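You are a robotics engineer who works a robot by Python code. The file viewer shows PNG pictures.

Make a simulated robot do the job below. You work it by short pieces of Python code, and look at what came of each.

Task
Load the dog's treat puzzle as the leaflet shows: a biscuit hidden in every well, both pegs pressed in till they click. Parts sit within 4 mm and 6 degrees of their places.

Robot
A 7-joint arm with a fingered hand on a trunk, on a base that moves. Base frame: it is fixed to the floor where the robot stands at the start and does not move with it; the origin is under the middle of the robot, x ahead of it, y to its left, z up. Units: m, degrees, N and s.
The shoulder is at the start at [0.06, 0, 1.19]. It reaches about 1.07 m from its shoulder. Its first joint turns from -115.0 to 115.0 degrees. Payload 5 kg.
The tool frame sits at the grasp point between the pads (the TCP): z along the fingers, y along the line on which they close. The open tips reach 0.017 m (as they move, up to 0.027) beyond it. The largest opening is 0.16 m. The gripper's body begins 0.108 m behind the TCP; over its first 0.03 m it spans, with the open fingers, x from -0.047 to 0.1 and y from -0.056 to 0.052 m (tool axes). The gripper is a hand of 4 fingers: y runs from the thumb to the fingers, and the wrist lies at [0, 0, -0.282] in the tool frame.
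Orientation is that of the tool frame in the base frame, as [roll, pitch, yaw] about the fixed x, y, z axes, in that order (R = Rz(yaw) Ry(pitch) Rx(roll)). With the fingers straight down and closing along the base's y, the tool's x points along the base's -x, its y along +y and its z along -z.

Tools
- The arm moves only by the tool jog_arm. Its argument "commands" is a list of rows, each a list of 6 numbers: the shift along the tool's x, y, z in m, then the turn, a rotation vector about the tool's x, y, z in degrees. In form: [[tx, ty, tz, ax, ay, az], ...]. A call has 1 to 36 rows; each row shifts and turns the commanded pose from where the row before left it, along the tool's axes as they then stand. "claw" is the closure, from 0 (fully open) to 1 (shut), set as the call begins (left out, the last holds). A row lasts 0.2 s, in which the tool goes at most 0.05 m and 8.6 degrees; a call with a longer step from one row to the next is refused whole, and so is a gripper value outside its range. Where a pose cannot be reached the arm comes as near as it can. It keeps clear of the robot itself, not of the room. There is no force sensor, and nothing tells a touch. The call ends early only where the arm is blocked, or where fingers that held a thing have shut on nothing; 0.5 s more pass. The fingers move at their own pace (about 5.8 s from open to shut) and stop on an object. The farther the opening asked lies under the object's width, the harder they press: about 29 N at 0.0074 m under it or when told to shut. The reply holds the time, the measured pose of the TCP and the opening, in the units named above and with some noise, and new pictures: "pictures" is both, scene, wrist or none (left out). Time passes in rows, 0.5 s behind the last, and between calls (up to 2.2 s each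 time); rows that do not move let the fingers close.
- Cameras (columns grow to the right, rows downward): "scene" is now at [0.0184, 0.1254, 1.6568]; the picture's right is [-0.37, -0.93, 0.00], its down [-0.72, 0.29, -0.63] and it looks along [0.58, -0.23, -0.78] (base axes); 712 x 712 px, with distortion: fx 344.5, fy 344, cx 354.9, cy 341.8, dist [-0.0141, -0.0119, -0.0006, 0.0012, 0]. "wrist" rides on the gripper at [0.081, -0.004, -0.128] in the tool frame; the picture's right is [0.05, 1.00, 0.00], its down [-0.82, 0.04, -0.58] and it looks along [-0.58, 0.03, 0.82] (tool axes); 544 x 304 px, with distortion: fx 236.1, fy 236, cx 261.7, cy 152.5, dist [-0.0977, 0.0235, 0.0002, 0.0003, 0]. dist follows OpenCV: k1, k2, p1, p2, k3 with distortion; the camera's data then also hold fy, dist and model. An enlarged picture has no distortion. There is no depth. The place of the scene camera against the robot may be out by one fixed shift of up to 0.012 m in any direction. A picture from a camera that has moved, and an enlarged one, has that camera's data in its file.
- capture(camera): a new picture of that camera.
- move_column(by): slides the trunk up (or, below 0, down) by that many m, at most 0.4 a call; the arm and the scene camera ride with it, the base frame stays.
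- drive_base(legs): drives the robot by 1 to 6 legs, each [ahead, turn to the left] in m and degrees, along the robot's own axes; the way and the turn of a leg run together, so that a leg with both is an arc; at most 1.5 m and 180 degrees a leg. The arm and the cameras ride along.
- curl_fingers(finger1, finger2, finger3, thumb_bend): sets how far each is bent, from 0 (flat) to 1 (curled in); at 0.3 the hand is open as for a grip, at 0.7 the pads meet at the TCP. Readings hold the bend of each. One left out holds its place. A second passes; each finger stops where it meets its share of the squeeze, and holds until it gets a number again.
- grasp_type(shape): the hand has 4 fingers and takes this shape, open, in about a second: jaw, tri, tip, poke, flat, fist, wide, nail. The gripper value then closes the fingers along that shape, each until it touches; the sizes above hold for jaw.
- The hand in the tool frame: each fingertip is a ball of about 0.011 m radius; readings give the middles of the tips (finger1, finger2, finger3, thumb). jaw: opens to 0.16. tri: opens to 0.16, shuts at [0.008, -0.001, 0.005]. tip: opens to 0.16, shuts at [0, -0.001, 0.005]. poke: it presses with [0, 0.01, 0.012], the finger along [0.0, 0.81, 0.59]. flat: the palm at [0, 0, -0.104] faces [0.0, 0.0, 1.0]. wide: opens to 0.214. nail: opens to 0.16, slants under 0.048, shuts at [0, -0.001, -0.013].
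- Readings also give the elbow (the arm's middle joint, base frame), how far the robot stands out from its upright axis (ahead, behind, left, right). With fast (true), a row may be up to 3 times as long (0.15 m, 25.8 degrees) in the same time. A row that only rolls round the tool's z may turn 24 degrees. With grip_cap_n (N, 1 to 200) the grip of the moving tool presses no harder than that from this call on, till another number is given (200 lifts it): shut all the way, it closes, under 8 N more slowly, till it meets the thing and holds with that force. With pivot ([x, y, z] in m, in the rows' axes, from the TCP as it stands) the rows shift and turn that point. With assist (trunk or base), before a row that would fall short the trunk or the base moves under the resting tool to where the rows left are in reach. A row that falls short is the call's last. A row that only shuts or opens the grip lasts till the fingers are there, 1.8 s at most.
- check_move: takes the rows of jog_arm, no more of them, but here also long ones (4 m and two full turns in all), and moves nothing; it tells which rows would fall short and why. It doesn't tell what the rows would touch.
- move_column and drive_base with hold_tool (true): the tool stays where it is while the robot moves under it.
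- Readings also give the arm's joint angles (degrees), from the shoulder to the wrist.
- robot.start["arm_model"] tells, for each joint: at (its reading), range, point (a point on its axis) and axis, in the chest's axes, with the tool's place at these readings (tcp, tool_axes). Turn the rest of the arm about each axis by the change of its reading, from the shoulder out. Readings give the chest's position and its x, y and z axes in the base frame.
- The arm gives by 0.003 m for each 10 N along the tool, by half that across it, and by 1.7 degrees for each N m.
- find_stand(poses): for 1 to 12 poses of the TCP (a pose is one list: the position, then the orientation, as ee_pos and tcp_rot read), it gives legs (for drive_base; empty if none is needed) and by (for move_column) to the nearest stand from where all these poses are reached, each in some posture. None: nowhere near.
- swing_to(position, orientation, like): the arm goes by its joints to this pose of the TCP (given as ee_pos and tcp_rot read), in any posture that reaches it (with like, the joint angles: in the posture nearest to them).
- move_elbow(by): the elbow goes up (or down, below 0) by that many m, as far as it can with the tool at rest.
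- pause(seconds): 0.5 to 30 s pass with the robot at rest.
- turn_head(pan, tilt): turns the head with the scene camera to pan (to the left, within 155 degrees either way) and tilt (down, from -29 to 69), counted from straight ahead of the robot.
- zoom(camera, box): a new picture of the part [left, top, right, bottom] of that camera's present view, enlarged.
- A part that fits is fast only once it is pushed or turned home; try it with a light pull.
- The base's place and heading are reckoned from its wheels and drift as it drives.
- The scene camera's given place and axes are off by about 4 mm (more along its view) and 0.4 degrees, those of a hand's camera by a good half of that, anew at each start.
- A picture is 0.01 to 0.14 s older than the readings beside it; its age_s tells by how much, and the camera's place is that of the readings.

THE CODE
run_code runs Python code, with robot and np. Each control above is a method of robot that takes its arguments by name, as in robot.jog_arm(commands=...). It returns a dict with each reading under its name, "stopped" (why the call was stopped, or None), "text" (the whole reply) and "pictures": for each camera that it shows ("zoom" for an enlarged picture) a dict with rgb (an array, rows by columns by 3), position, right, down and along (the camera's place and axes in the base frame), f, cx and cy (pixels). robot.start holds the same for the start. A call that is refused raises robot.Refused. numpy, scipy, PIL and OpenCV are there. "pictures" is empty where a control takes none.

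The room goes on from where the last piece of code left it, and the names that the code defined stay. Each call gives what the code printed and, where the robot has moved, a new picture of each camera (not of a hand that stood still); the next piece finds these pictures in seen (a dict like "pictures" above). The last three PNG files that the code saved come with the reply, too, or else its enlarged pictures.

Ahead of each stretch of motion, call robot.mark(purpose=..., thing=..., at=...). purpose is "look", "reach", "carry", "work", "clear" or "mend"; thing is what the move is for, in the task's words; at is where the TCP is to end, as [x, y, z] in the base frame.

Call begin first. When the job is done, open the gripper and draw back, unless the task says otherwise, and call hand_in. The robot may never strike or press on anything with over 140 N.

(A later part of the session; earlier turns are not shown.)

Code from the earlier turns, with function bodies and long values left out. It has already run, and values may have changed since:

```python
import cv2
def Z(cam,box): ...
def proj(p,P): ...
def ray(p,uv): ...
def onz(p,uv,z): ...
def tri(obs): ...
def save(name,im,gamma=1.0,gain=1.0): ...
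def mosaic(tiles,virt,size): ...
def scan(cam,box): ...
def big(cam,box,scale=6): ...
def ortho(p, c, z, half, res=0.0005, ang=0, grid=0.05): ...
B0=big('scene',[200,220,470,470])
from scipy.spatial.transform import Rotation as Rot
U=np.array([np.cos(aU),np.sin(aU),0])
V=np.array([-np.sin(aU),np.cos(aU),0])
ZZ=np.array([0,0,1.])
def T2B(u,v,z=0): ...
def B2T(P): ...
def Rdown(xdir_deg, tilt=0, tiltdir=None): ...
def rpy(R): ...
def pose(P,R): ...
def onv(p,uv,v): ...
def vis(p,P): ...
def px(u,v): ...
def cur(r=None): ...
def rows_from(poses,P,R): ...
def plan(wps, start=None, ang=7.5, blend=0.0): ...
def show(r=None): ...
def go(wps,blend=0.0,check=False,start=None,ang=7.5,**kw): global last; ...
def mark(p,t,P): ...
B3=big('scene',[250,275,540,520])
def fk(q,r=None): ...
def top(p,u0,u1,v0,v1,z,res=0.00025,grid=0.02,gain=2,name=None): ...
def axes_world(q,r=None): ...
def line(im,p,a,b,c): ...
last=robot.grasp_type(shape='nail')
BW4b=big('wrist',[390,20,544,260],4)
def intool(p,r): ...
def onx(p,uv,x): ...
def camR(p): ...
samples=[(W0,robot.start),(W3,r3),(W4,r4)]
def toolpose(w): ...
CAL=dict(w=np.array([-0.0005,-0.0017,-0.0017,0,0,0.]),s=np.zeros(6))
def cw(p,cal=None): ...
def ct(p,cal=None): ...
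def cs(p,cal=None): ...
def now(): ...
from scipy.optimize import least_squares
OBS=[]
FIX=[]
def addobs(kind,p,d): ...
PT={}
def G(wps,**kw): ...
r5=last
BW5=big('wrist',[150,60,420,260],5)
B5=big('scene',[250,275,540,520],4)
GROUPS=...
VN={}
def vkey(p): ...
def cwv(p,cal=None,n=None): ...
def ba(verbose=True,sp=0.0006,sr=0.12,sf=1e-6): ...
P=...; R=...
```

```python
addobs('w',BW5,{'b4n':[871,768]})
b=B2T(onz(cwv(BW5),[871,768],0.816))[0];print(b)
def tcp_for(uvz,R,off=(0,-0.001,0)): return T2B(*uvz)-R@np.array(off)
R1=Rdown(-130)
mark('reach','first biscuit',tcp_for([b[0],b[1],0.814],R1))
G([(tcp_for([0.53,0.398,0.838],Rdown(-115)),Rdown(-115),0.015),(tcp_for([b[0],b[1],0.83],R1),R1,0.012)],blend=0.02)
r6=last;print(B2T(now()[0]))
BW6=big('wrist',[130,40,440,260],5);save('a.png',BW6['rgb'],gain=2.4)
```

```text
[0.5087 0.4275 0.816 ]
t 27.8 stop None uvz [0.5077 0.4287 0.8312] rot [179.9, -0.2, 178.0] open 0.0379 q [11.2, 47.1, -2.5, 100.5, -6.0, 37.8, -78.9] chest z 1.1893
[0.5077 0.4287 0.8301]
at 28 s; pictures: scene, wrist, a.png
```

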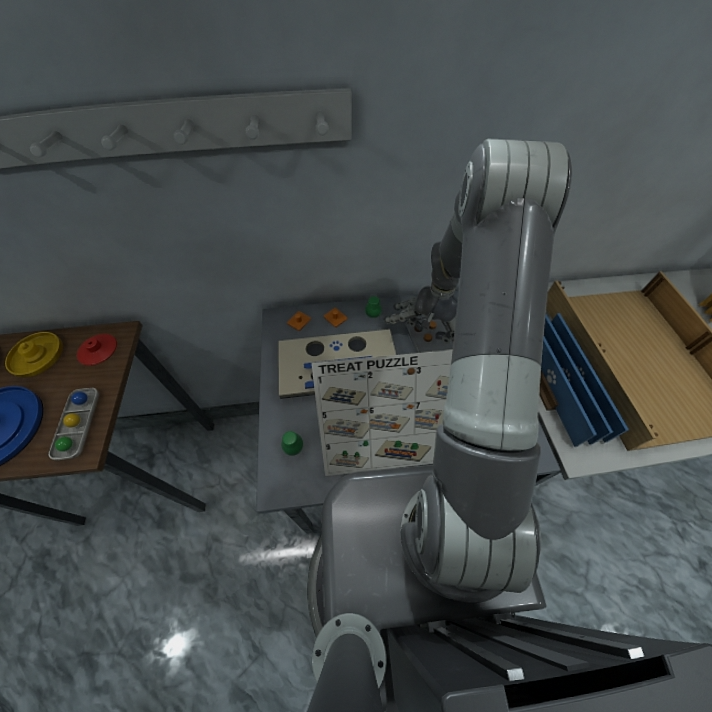

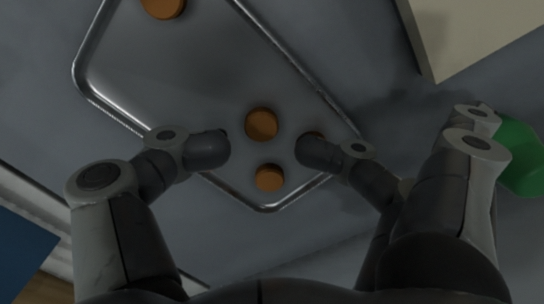

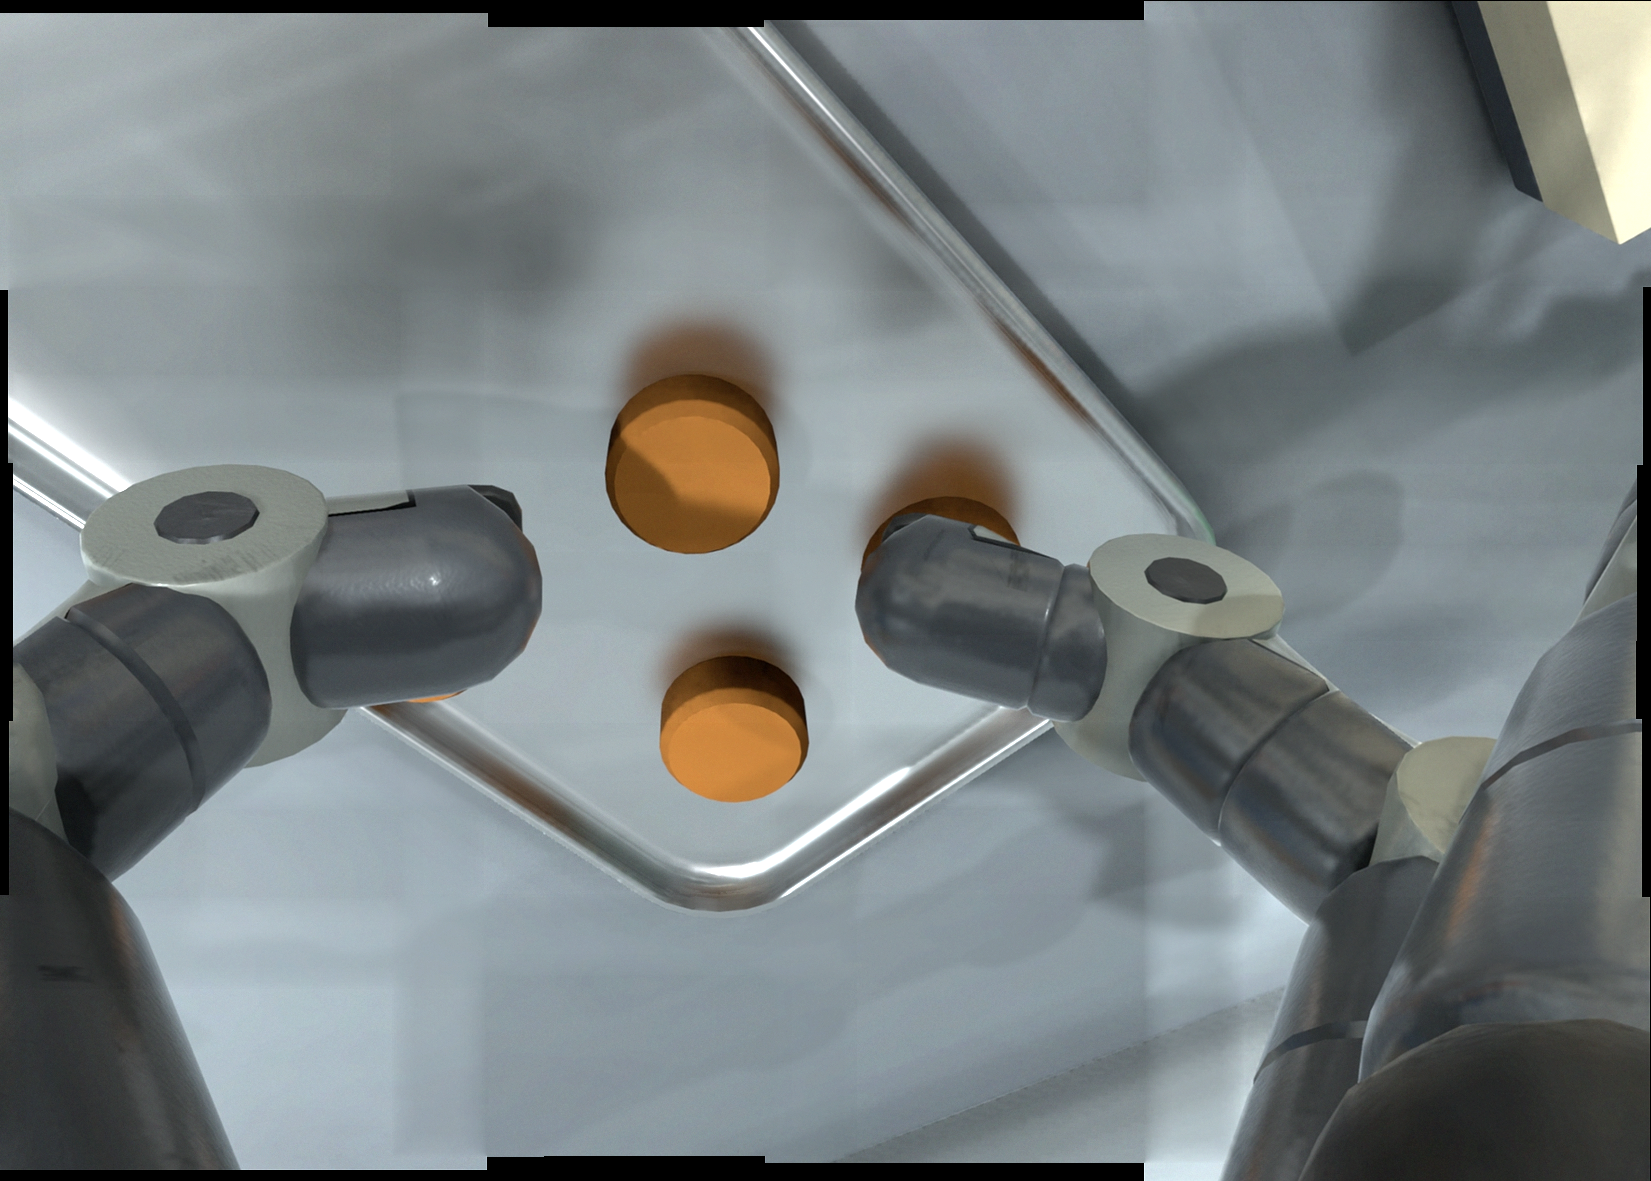

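```python
addobs('w',BW6,{'b4n':[692.5,484.5],'b2':[734,753],'bdFR':[1620,244]})
ba()
P,R=now();print('in tool',R.T@(onz(cw(BW6),[692.5,484.5],PT['b4n'][2]-VN[vkey(BW6)][2])[0]-P))
g=big('scene',[380,280,480,360]);save('b.png',cv2.resize(g['rgb'],None,fx=2,fy=2,interpolation=cv2.INTER_CUBIC),gain=2.2)
```

```text
bdFR [0.4002 0.4636 0.8249] [0.001  0.0013 0.0018]
hL [0.1282 0.3361 0.8249] [0.0015 0.0024 0.0018]
leafTR [0.5944 0.2168 1.0656] [0.0008 0.001  0.0025]
b1 [0.4898 0.4675 0.8151] [0.0009 0.0008 0.0012]
b2 [0.5341 0.4724 0.8151] [0.0009 0.0007 0.0012]
b3 [0.5611 0.4242 0.8152] [0.0008 0.0006 0.0012]
b4 [0.5627 0.3519 0.8151] [0.0007 0.0006 0.0012]
b5 [0.5031 0.3294 0.8151] [0.0007 0.0007 0.0012]
b4n [0.5091 0.428  0.8151] [0.0008 0.0006 0.0012]
[0.6435 0.1415 1.2911] [0.     0.0002 0.    ] [-0.0031 -0.0666  0.0554]
[0.5625 0.27   1.0169] [ 0.0008 -0.0003 -0.    ] [ 0.0083 -0.0605 -0.0458]
[0.565  0.2714 0.955 ] [-0.0002 -0.0004 -0.0006] [-0.0309  0.0525 -0.0011]
[0.4594 0.3637 0.9588] [-0.0005  0.0004  0.0006] [ 0.0757  0.0629 -0.0501]
cal {'w': array([-0.0001, -0.0014, -0.0022,  0.0003,  0.0013,  0.0031]), 's': array([ 0.0058, -0.0003, -0.0049, -0.0052, -0.0006,  0.002 ])} sd [0.0007 0.0005 0.001  0.0025 0.0024 0.0032] f 1.255142938309736e-10 9.999999953971283e-07 rms 0.4961193755840694 max 1.8220148658324433
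in tool [-0.001  -0.002   0.0156]
at 28 s; pictures: b.png
```

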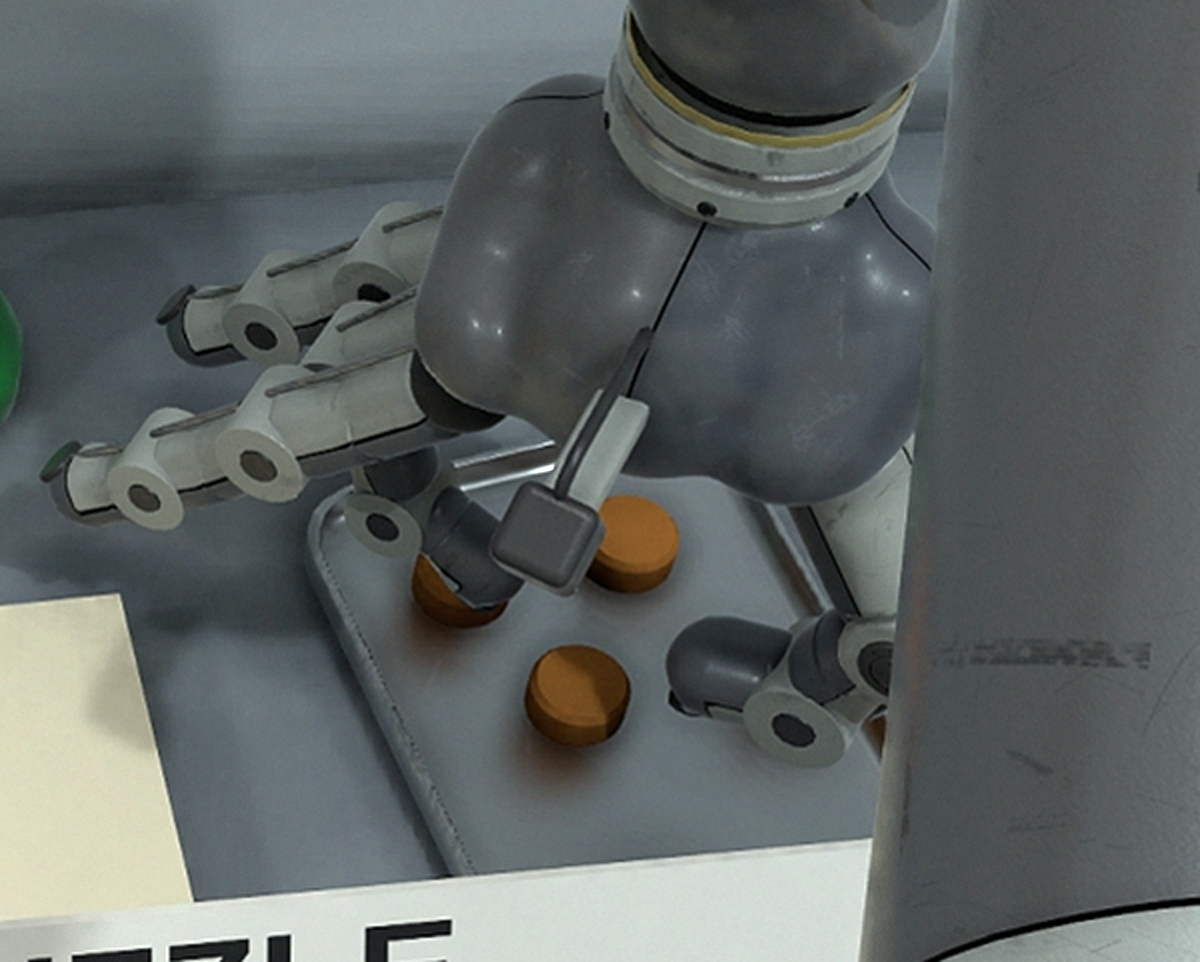

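```python
def grip(claw,n=1,**kw):
    global last
    last=robot.jog_arm(commands=[[0.]*6]*n,claw=claw,**kw);show();print(last['fingertips'][1],last['fingertips'][3],last['bend'])
def pinchpic(name='a.png',box=[185,85,345,195],gain=2.4):
    g=big('wrist',box);save(name,g['rgb'],gain=gain);return g
P,R=now()
G([(P+R@np.array([-0.001,-0.001,0.0206]),R1,0.007)])
g=pinchpic('a.png')
grip(1.0,grip_cap_n=5)
g=pinchpic('b.png')
```

```text
t 28.8 stop None uvz [0.5094 0.4279 0.8114] rot [179.5, 0.2, 177.7] open 0.0379 q [11.7, 49.4, -2.1, 100.2, -5.2, 35.1, -78.2] chest z 1.1893
t 30.5 stop None uvz [0.5095 0.4281 0.8117] rot [179.5, 0.3, 177.7] open 0.014 q [11.7, 49.4, -2.2, 100.2, -5.2, 35.0, -78.2] chest z 1.1893
[-0.0001, 0.015, -0.0121] [-0.0009, -0.0233, -0.0146] [0.09, 0.72, 0.09, 0.55]
at 30 s; pictures: scene, wrist, a.png, b.png
```

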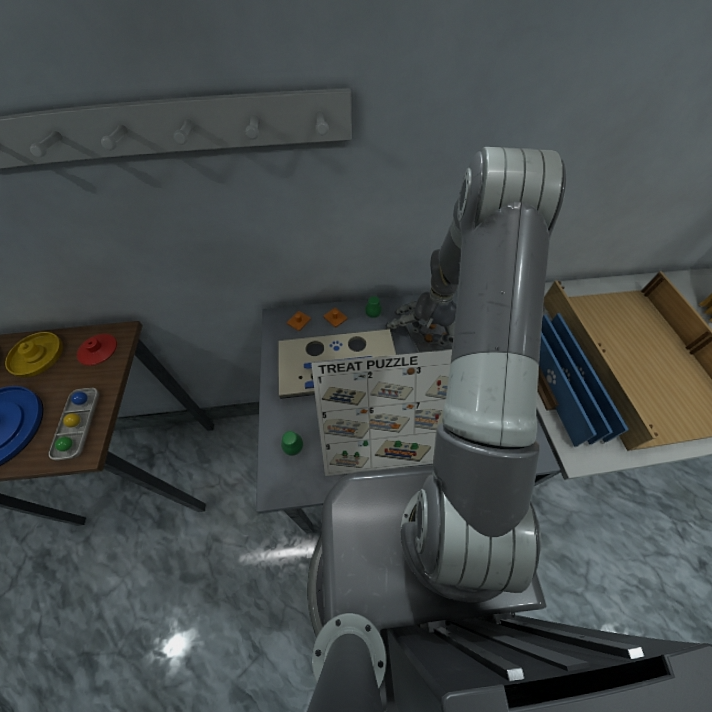

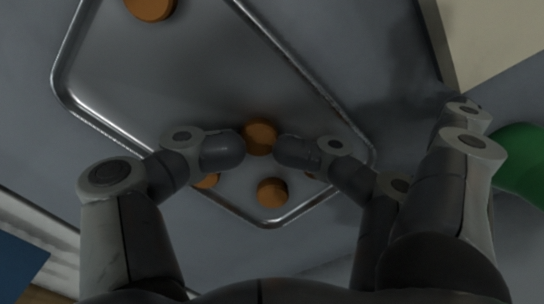

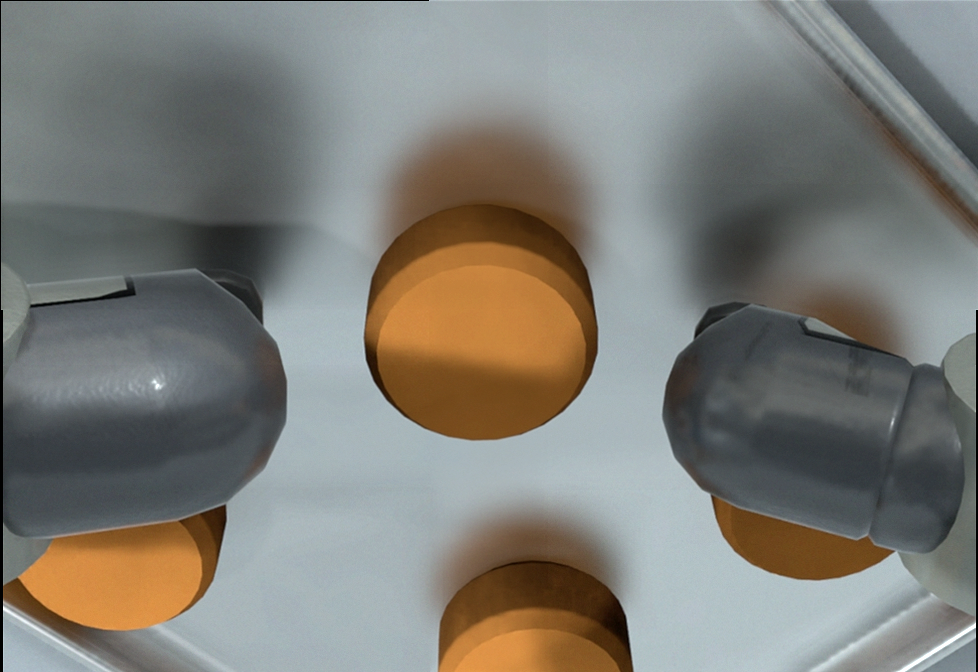

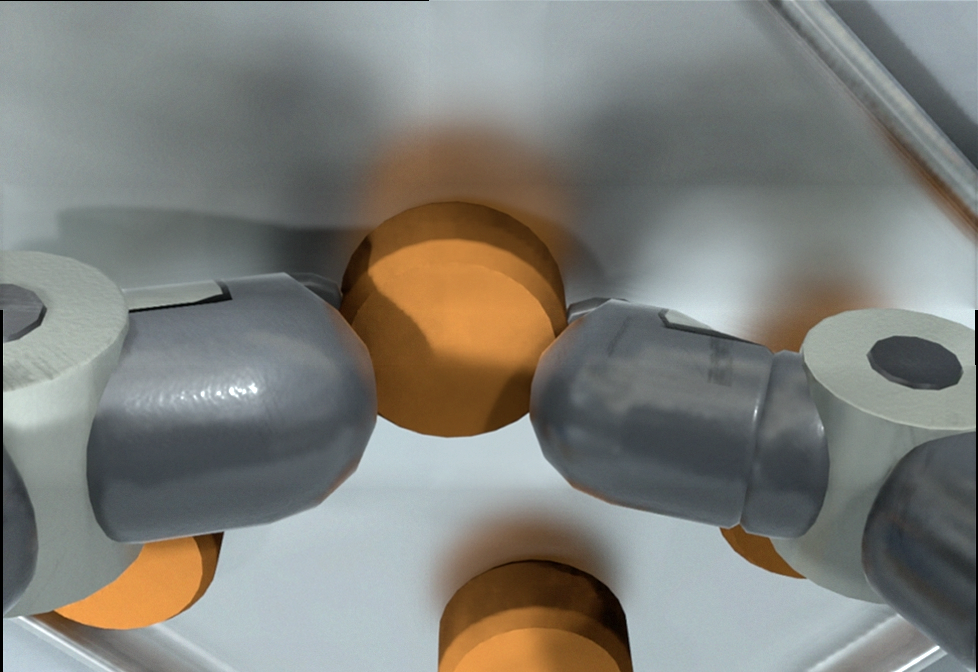

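```python
print(last['fingertips']);P,R=now();print(B2T(P),np.degrees(Rot.from_matrix(R1.T@R).as_rotvec()))
mark('carry','first biscuit to a small well',T2B(0.171,0.335,0.828))
G([(P+[0,0,0.024],R1,0.008),(T2B(0.50,0.42,0.865),None,0.012)])
print(last['fingertips']);g=pinchpic('a.png')
```

```text
[[0.0302, 0.1163, -0.0071], [-0.0001, 0.015, -0.0121], [-0.0302, 0.1161, -0.0089], [-0.0009, -0.0233, -0.0146]]
[0.5092 0.429  0.8108] [-0.3771 -0.1489  0.1812]
t 32.1 stop None uvz [0.5003 0.4181 0.8669] rot [-179.6, 0.1, 177.7] open 0.0134 q [9.1, 42.1, -4.2, 103.6, -5.9, 40.0, -79.1] chest z 1.1896
[[0.0305, 0.1054, 0.0003], [0.0004, 0.0151, -0.0116], [-0.0305, 0.1002, 0.0012], [-0.0009, -0.0233, -0.0146]]
at 32 s; pictures: scene, wrist, a.png
```

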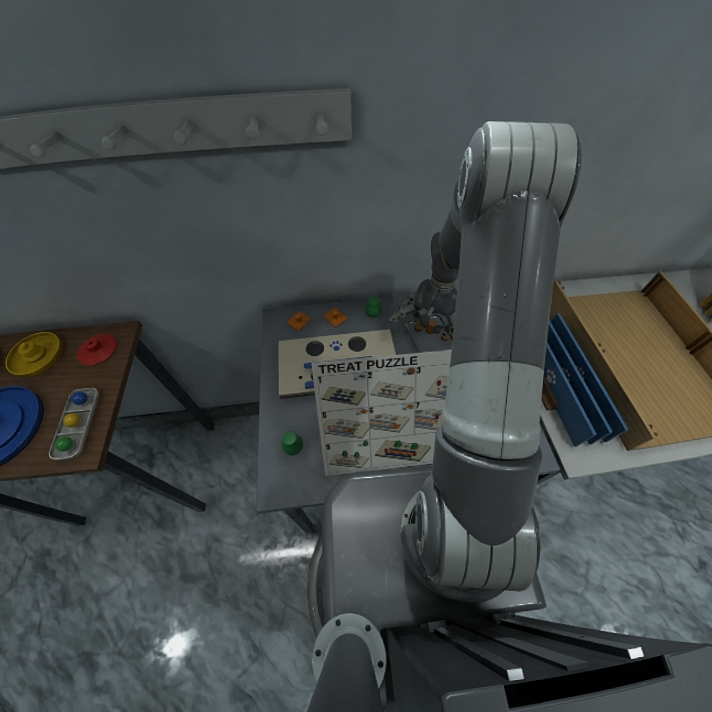

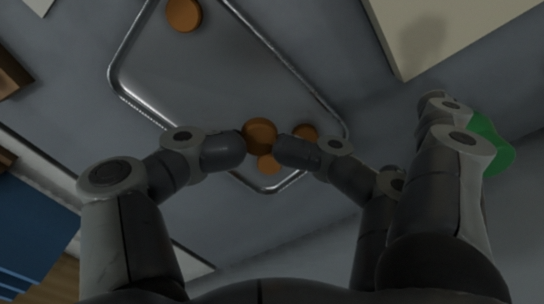

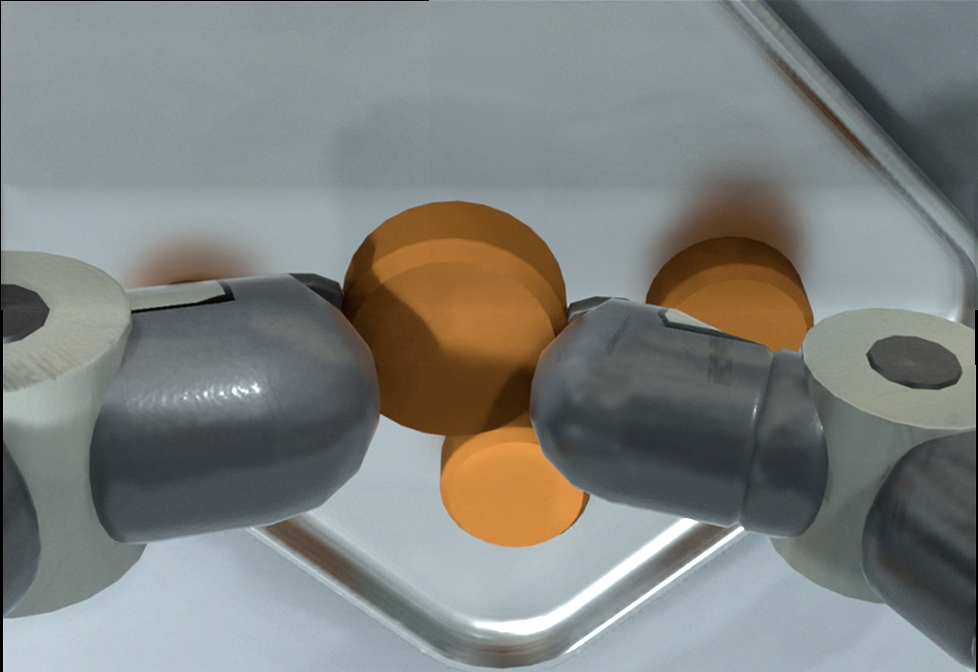

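```python
def onu(p,uv,u):
    D=ray(p,uv);t=((T2B(u,0)-p['position'])@U)/(D@U);return p['position']+t[:,None]*D
s=B2T(onz(B0,[[890,810],[975,850],[783,917]],0.799));print(s,B2T(onu(B0,[920,745],s[0,0])))
print('leaf top',B2T(onz(cs(B3),[[374,530],[1609,416]],1.0656)))
print('board',B2T(onz(cs(B3),[[176,398],[846,327],[178,725],[309.5,617.5],[396,443],[649,416]],0.823)))
print('hR',B2T(onz(cwv(BW4b),[[500,351],[358,94]],0.823)))
save('a.png',cv2.resize(B0['rgb'][560:960,760:1060],None,fx=2.5,fy=2.5,interpolation=cv2.INTER_CUBIC),gain=2.2)
```

```text
[[0.2516 0.2435 0.799 ]
 [0.2519 0.1928 0.799 ]
 [0.1676 0.2548 0.799 ]] [[0.2516 0.2249 0.8647]]
leaf top [[0.1738 0.2287 1.0656]
 [0.5944 0.2168 1.0656]]
board [[0.07   0.4672 0.823 ]
 [0.4007 0.4654 0.823 ]
 [0.0685 0.2914 0.823 ]
 [0.128  0.3371 0.823 ]
 [0.1737 0.4265 0.823 ]
 [0.2958 0.4255 0.823 ]]
hR [[0.339  0.3349 0.823 ]
 [0.3985 0.2884 0.823 ]]
at 32 s; pictures: a.png
```

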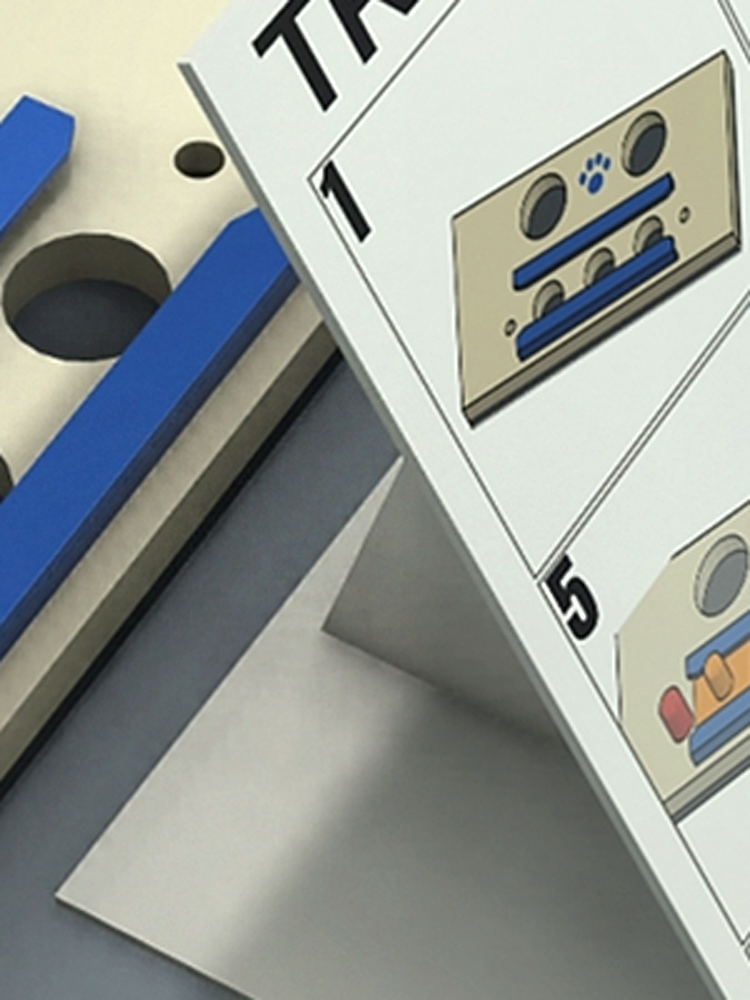

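```python
off=onz(ct(g),[454,349],-0.0043)[0];print(off)
RB=Rdown(-90.5)
G([(T2B(0.40,0.37,0.868),RB,0.02),(T2B(0.20,0.338,0.866),None,0.028),(tcp_for([0.173,0.3365,0.85],RB,[off[0],off[1],0]),None,0.012)],blend=0.03)
r7=last;print(B2T(now()[0]),last['fingertips'],last['bend'])
BW7=big('wrist',[0,20,480,270],3.2);save('a.png',BW7['rgb'],gain=1.8)
```

```text
[ 0.0005 -0.0034 -0.0043]
t 35.9 stop None uvz [0.1698 0.3358 0.8483] rot [-179.9, -0.1, -142.3] open 0.0134 q [-22.6, 38.7, 3.8, 115.7, -13.1, 30.0, -69.9] chest z 1.1893
[0.1682 0.3367 0.8474] [[0.0305, 0.1054, 0.0003], [0.0004, 0.0151, -0.0116], [-0.0305, 0.1002, 0.0012], [-0.0009, -0.0233, -0.0146]] [0.18, 0.72, 0.23, 0.55]
at 36 s; pictures: scene, wrist, a.png
```

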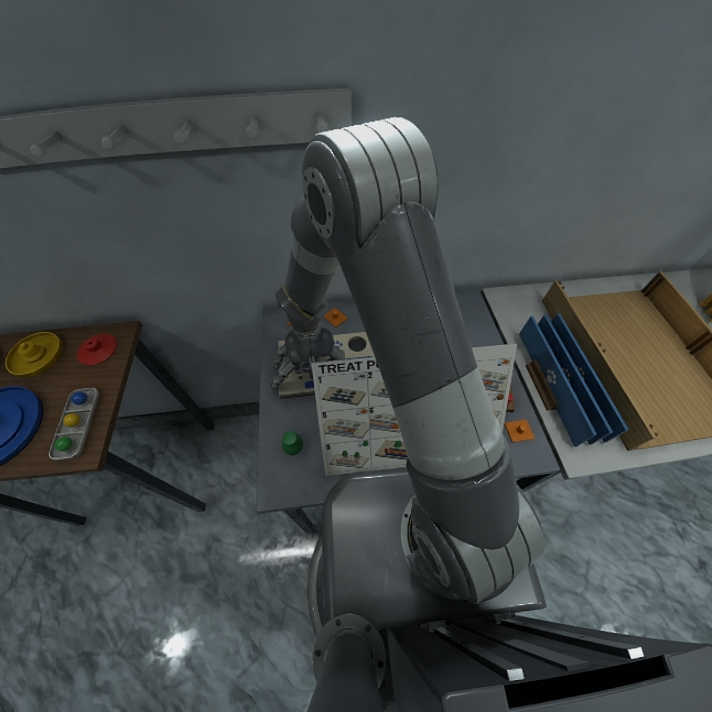

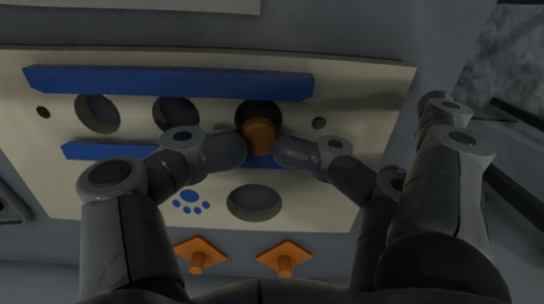

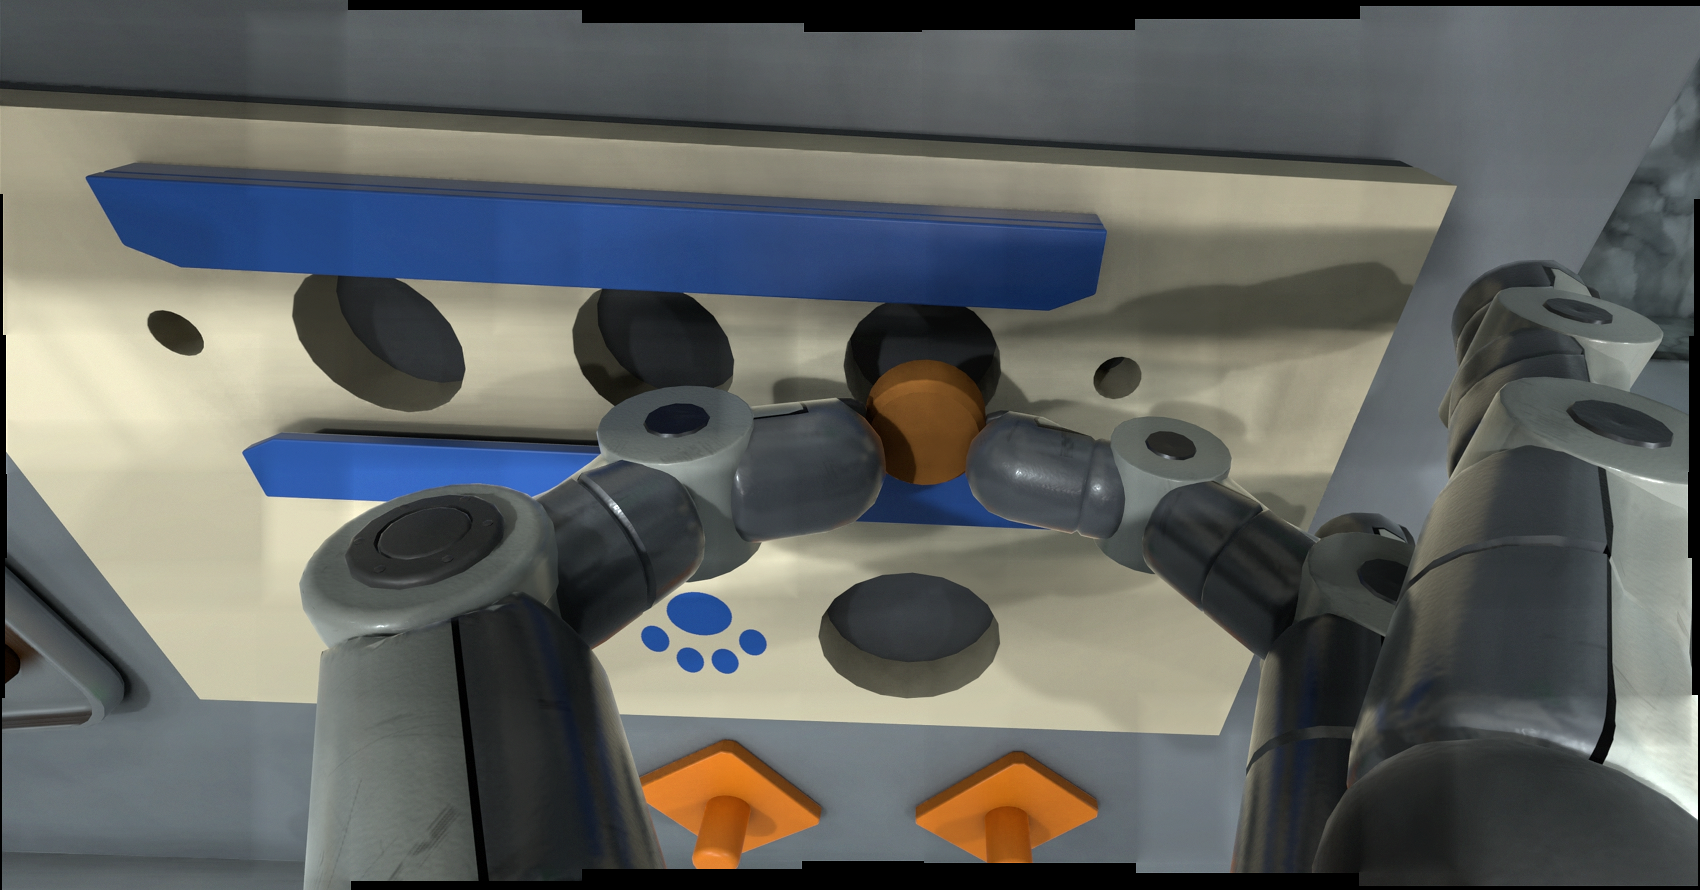

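```python
addobs('w',BW7,{'hL':[1117.5,378],'hR':[175.5,332.5],'bdNL':[1456,186],'bdFL':[1219,735],'bdFR':[200,699]})
addobs('w',BW4b,{'hR':[500,351],'bdNR':[358,94]})
addobs('s',B3,{'bdFL':[176,398],'bdNL':[178,725]})
ba()
zb=PT['hL'][2]
top(cwv(BW7),0.05,0.42,0.27,0.48,zb,res=0.00022,grid=0.01,gain=1.8,name='a.png');
```

```text
bdFR [0.3998 0.4645 0.8231] [0.0008 0.0007 0.0012]
hL [0.1276 0.3361 0.8231] [0.0008 0.0009 0.0012]
leafTR [0.5944 0.2168 1.0655] [0.0008 0.0009 0.0021]
b1 [0.4899 0.4677 0.8146] [0.0007 0.0007 0.0011]
b2 [0.5342 0.4727 0.8146] [0.0008 0.0006 0.0011]
b3 [0.5612 0.4245 0.8147] [0.0007 0.0006 0.0011]
b4 [0.5629 0.352  0.8146] [0.0007 0.0005 0.0011]
b5 [0.5032 0.3294 0.8146] [0.0007 0.0006 0.0011]
b4n [0.5092 0.4281 0.8146] [0.0007 0.0006 0.0011]
hR [0.3398 0.3346 0.8231] [0.0008 0.0007 0.0011]
bdNL [0.0684 0.2906 0.8231] [0.0009 0.0011 0.0012]
bdFL [0.0695 0.4664 0.8231] [0.001  0.0013 0.0012]
bdNR [0.399  0.2882 0.8231] [0.0007 0.0007 0.0012]
[0.1721 0.2555 0.9759] [-0.     -0.      0.0004] [-0.0468 -0.0128 -0.0311]
[0.6435 0.1415 1.2911] [-0.0001  0.0004  0.    ] [ 0.0282 -0.0693  0.0794]
[0.5625 0.27   1.0169] [ 0.0008 -0.0003 -0.    ] [ 0.0034 -0.0487 -0.0388]
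[0.565  0.2714 0.955 ] [-0.0001 -0.0005 -0.0007] [-0.0326  0.0567 -0.0009]
[0.4594 0.3637 0.9588] [-0.0004  0.0005  0.0002] [ 0.0593  0.0517 -0.0429]
cal {'w': array([-0.0001, -0.0011, -0.0022,  0.0024,  0.0015,  0.003 ]), 's': array([ 0.0047, -0.0002, -0.0047, -0.006 , -0.0013,  0.0028])} sd [0.0007 0.0004 0.0009 0.0018 0.0021 0.0019] f 1.133613207457025e-10 9.999999776685317e-07 rms 0.47968104474434825 max 1.9773667239396673
at 36 s; pictures: a.png
```

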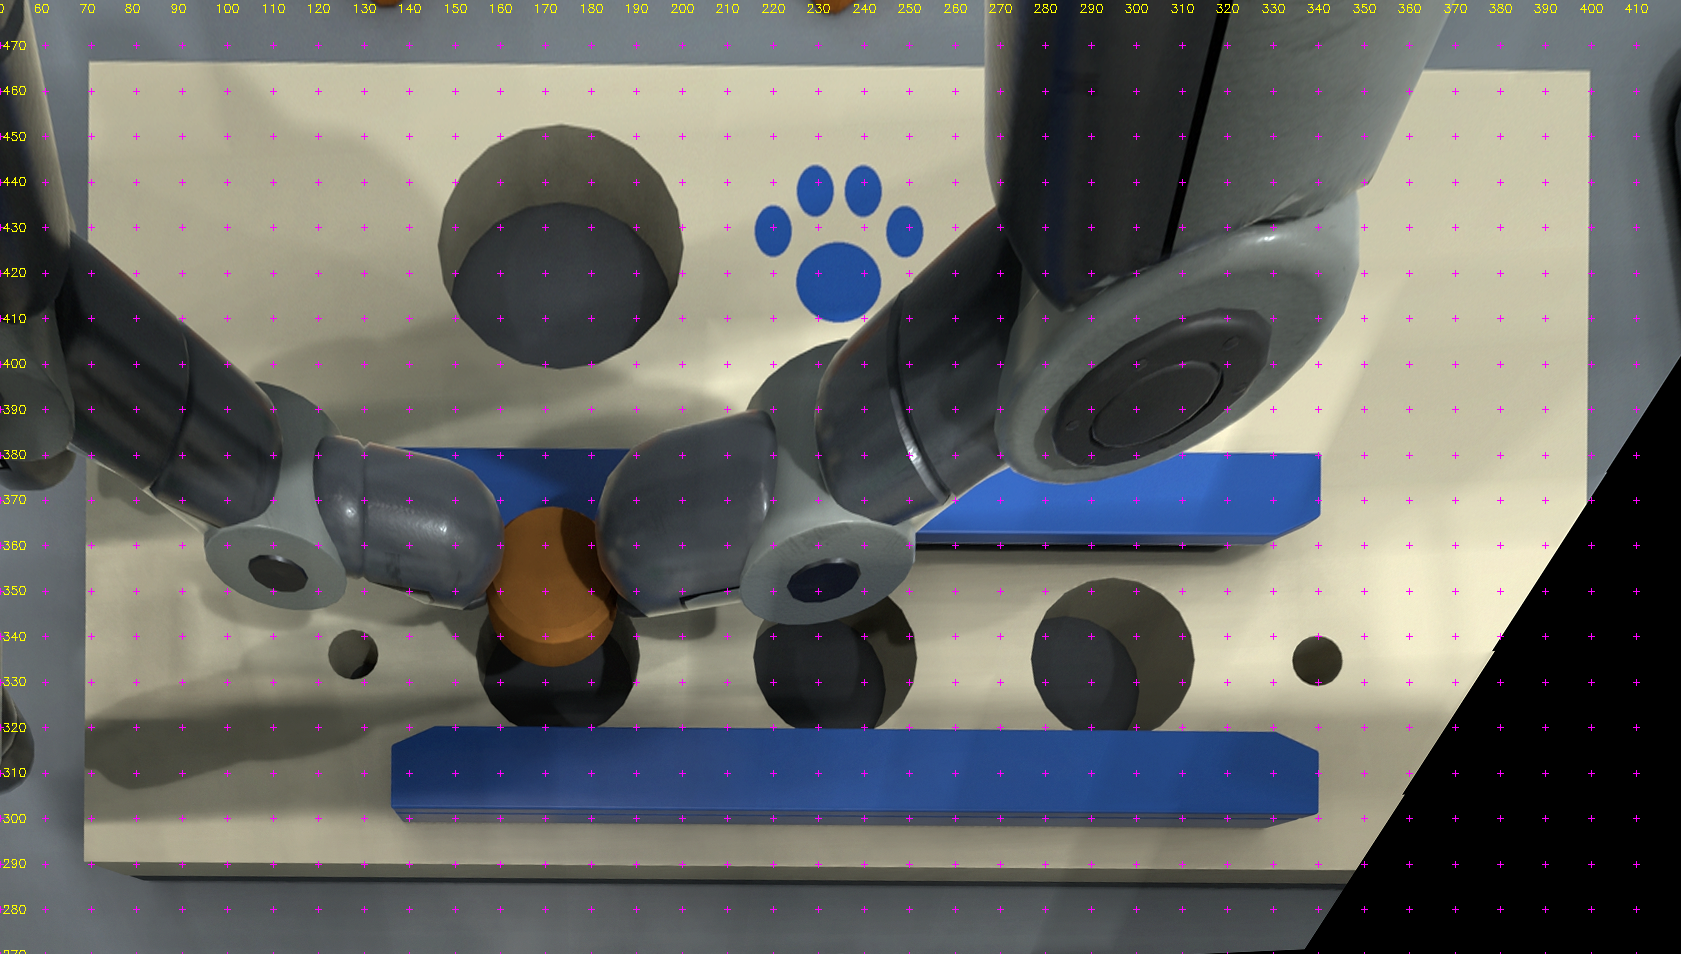

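```python
BC=(PT['hL']+PT['hR'])/2;ab=np.radians(-0.38);bu=np.array([np.cos(ab),np.sin(ab),0]);bv=np.array([-np.sin(ab),np.cos(ab),0])
def bd(a,b=0,h=0): return BC+a*bu+b*bv+h*ZZ
RB=Rdown(-90.4)
g=pinchpic('a.png');off=onz(ct(g),[454,349],-0.0043)[0];print(off)
tg=tcp_for(bd(-0.061,0,0.0145),RB,[off[0],off[1],0]);print(B2T(tg))
G([(tg,RB,0.005)]);print(B2T(now()[0]))
last=robot.curl_fingers(finger1=0.0,finger3=0.0);show();print(last['fingertips'],last['bend'],B2T(now()[0]))
g=pinchpic('b.png')
```

```text
[ 0.0005 -0.0035 -0.0043]
[0.1692 0.3363 0.8376]
t 36.6 stop None uvz [0.1704 0.3365 0.8379] rot [180.0, -0.1, -142.3] open 0.0134 q [-22.4, 39.8, 3.8, 115.6, -13.0, 28.8, -69.7] chest z 1.1893
[0.1704 0.3374 0.8396]
t 37.5 stop None uvz [0.1705 0.3364 0.8383] rot [-179.9, -0.1, -142.4] open 0.1258 q [-22.4, 39.8, 3.8, 115.6, -13.0, 28.8, -69.7] chest z 1.1893
[[0.0294, 0.1143, -0.0066], [-0.0003, 0.0137, -0.0115], [-0.0301, 0.109, -0.0033], [-0.0002, -0.0225, -0.0134]] [0.11, 0.73, 0.15, 0.55] [0.1704 0.3372 0.8399]
at 38 s; pictures: scene, wrist, a.png, b.png
```

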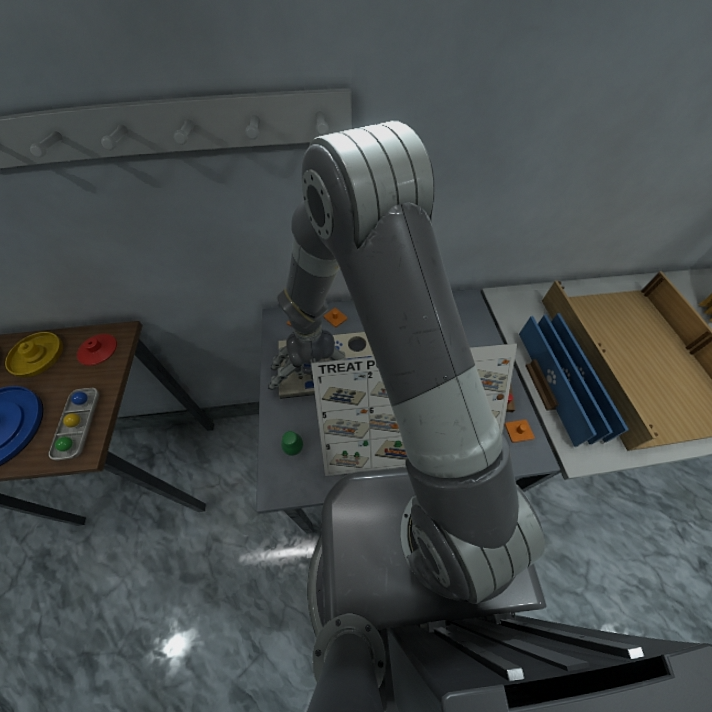

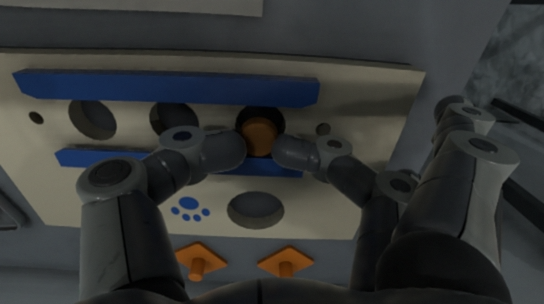

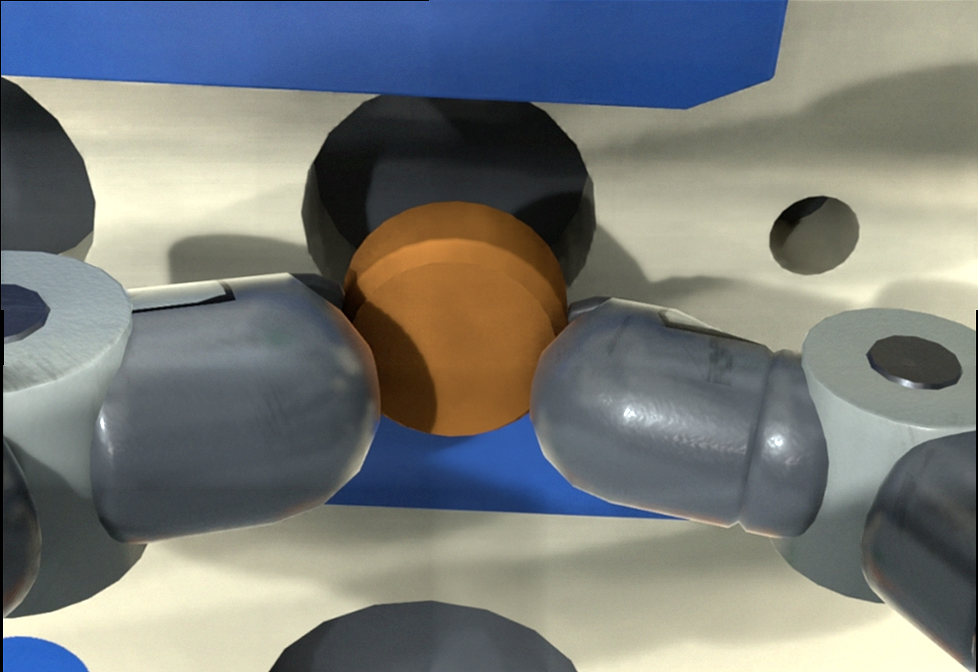

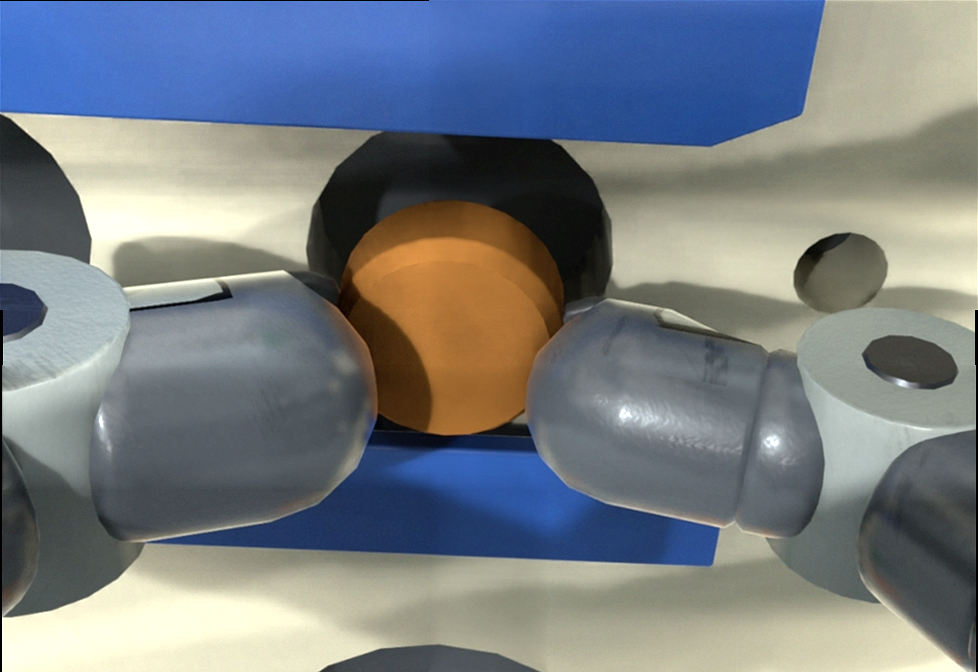

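```python
def tile_at(X,cam='wrist',base=None):
    base=base or robot.capture(camera=cam)['pictures'][cam]
    c=cw(base) if cam=='wrist' else cs(base)
    if (X-c['position'])@c['along']<=0.02: return None
    d=X-c['position']
    if abs(d@c['right']/(d@c['along']))>1.4 or abs(d@c['down']/(d@c['along']))>1.1: return None
    x,y=proj(c,X)[0];w,h,Wm,Hm=(90,50.3,544,304) if cam=='wrist' else (118,118,712,712)
    if not(6<x<Wm-6 and 6<y<Hm-6): return None
    x=min(max(x-w/2,0),Wm-w);y=min(max(y-h/2,0),Hm-h-0.01)
    return Z(cam,[x,y,x+w,y+h])
def blob(t,uvz,a,b,kind,cam='wrist',rng=0.003):
    # radial edge search round an ellipse (a along u, b along v) on a level plane; returns pixel of its middle
    c=cw(t) if cam=='wrist' else cs(t);im=t['rgb'].astype(np.float32)
    ch=np.log(im[...,0]+5) if kind=='paw' else np.log(im.mean(2)+5);ch=cv2.GaussianBlur(ch,(0,0),1.0)
    C=T2B(*uvz);th=np.linspace(0,2*np.pi,48,endpoint=False);dirs=np.cos(th)[:,None]*U+np.sin(th)[:,None]*V
    r0=a*b/np.hypot(b*np.cos(th),a*np.sin(th))
    for rg in (rng,0.001,0.0006):
        s=np.arange(-rg,rg,0.00004)
        X=C+(r0[:,None]+s)[...,None]*dirs[:,None,:];uv=proj(c,X.reshape(-1,3)).astype(np.float32).reshape(48,-1,2)
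        pr=cv2.remap(ch,uv[...,0],uv[...,1],cv2.INTER_LINEAR,borderMode=cv2.BORDER_REPLICATE);gr=pr[:,8:]-pr[:,:-8]
        e=s[4:-4][gr.argmax(1)];ok=gr.max(1)>0.06
        if ok.sum()<20:return None
        A=np.c_[np.cos(th),np.sin(th),np.ones(48)]
        f=least_squares(lambda x:(A@x-e*1000)[ok],np.zeros(3),loss='soft_l1',f_scale=0.05)
        f=least_squares(lambda x:(A@x-e*1000)[ok],f.x,loss='cauchy',f_scale=0.1)
        C=C+(f.x[0]*U+f.x[1]*V)/1000
    inl=(np.abs(f.fun)<0.2).sum()
    return (proj(c,C)[0],B2T(C),f.x[2],inl) if inl>=26 else None
FEAT={'hL':(PT['hL'],.0054,.0054,'hole'),'hR':(PT['hR'],.0054,.0054,'hole'),'paw':(np.array([.2345,.418,zb]),.0093,.0088,'paw'),
 'p1':(np.array([.220,.4292,zb]),.004,.0056,'paw'),'p2':(np.array([.2293,.438,zb]),.004,.0056,'paw'),'p3':(np.array([.2398,.438,zb]),.004,.0056,'paw'),'p4':(np.array([.249,.429,zb]),.004,.0056,'paw')}
GROUPS['board']+=['p1','p2','p3','p4']
def see_board(names=None,add=False,verbose=True):
    base=robot.capture(camera='wrist')['pictures']['wrist'];out=[]
    for k in names or FEAT:
        X,a,b,kind=FEAT[k];X=PT.get(k,X);t=tile_at(T2B(*X),base=base)
        if t is None: continue
        r=blob(t,X,a,b,kind)
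        if r is None: continue
        if verbose: print(k,'d',(r[1]-X)[:2],'dr',round(r[2],2),r[3])
        out.append((t,k,r[0]))
        if add: addobs('w',t,{k:r[0]})
    return out
def locate(obs):
    def res(n): return np.concatenate([n[:3]/0.001,n[3:]/np.radians(0.1)]+[(proj(cwv(t,n=n),T2B(*PT[k]))[0]-uv)/1.0 for t,k,uv in obs if k in PT])
    s=least_squares(res,np.zeros(6),x_scale=0.001);n=s.x;P,R=toolpose(obs[0][0]);VN[vkey(obs[0][0])]=n
    print('noise',n[:3],np.degrees(n[3:]),'max res',np.abs(s.fun[6:]).max().round(2),'sd',np.sqrt(np.diag(np.linalg.inv(s.jac.T@s.jac)))[:3],'TCP',B2T(P+n[:3]))
    return P+n[:3],Rot.from_rotvec(n[3:]).as_matrix()@R
for k in ('paw','p1','p2','p3','p4'):
    r=blob(BW7,*FEAT[k]);print(k,r)
    if r: addobs('w',BW7,{k:r[0]})
    r=blob(B3,*FEAT[k],cam='scene');print(k,r)
    if r: addobs('s',B3,{k:r[0]})
ob=see_board(add=True);ba(False);print({k:PT[k] for k in FEAT if k in PT})
P,R=locate(ob);print(B2T(now()[0]))
```

```text
paw (array([698.931 , 613.6167]), array([0.2342, 0.4175, 0.8231]), np.float64(-0.10544041381754611), np.int64(48))
paw (array([524.346, 441.613]), array([0.2342, 0.4183, 0.8231]), np.float64(-0.15640378587384524), np.int64(47))
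p1 (array([752.3591, 642.1025]), array([0.2199, 0.4288, 0.8231]), np.float64(-0.06935351195621371), np.int64(48))
p1 (array([492.0589, 425.7898]), array([0.2198, 0.4294, 0.8231]), np.float64(-0.07216978992443898), np.int64(40))
p2 (array([724.5771, 660.9788]), array([0.2291, 0.4376, 0.8231]), np.float64(-0.07094347108831141), np.int64(47))
p2 (array([509.3442, 408.7352]), array([0.2291, 0.4383, 0.8231]), np.float64(-0.09919427304825718), np.int64(42))
p3 (array([689.8393, 659.6838]), array([0.2396, 0.4375, 0.8231]), np.float64(-0.0762707382511604), np.int64(48))
p3 (array([530.8408, 406.4256]), array([0.2395, 0.4382, 0.8231]), np.float64(-0.1284071887751998), np.int64(43))
p4 (array([654.8496, 638.4921]), array([0.2487, 0.4286, 0.8231]), np.float64(-0.07534922221868216), np.int64(47))
p4 (array([551.7915, 419.3033]), array([0.2487, 0.4293, 0.8231]), np.float64(-0.09761411611062121), np.int64(46))
hL d [0.0005 0.0013] dr 0.08 46
hR d [0.0016 0.0018] dr 0.06 48
paw d [0.0009 0.0019] dr -0.04 48
p1 d [0.0008 0.0021] dr -0.02 48
p2 d [0.0009 0.0021] dr -0.02 48
p3 d [0.001 0.002] dr -0.04 48
p4 d [0.001  0.0022] dr -0.03 48
cal {'w': array([-0.0002, -0.001 , -0.0021,  0.0021,  0.0018,  0.0042]), 's': array([ 0.0061, -0.0003, -0.0051, -0.0055, -0.0006,  0.0024])} sd [0.0007 0.0004 0.0009 0.0017 0.0021 0.0018] f 1.6142366290478699e-10 9.999999786436331e-07 rms 0.44440197144657917 max 1.8805797063307637
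{'hL': array([0.1279, 0.3365, 0.8235]), 'hR': array([0.3399, 0.3349, 0.8234]), 'paw': array([0.2348, 0.4182, 0.8234]), 'p1': array([0.2204, 0.4296, 0.8234]), 'p2': array([0.2296, 0.4383, 0.8234]), 'p3': array([0.2401, 0.4382, 0.8234]), 'p4': array([0.2493, 0.4294, 0.8234])}
noise [-0.0007 -0.0001 -0.0004] [ 0.0054  0.0214 -0.032 ] max res 0.15 sd [0.0001 0.0002 0.0002] TCP [0.1701 0.3366 0.8395]
[0.1704 0.3372 0.8399]
at 38 s; pictures: 380_zoom.png, 381_zoom.png, 382_zoom.png
```

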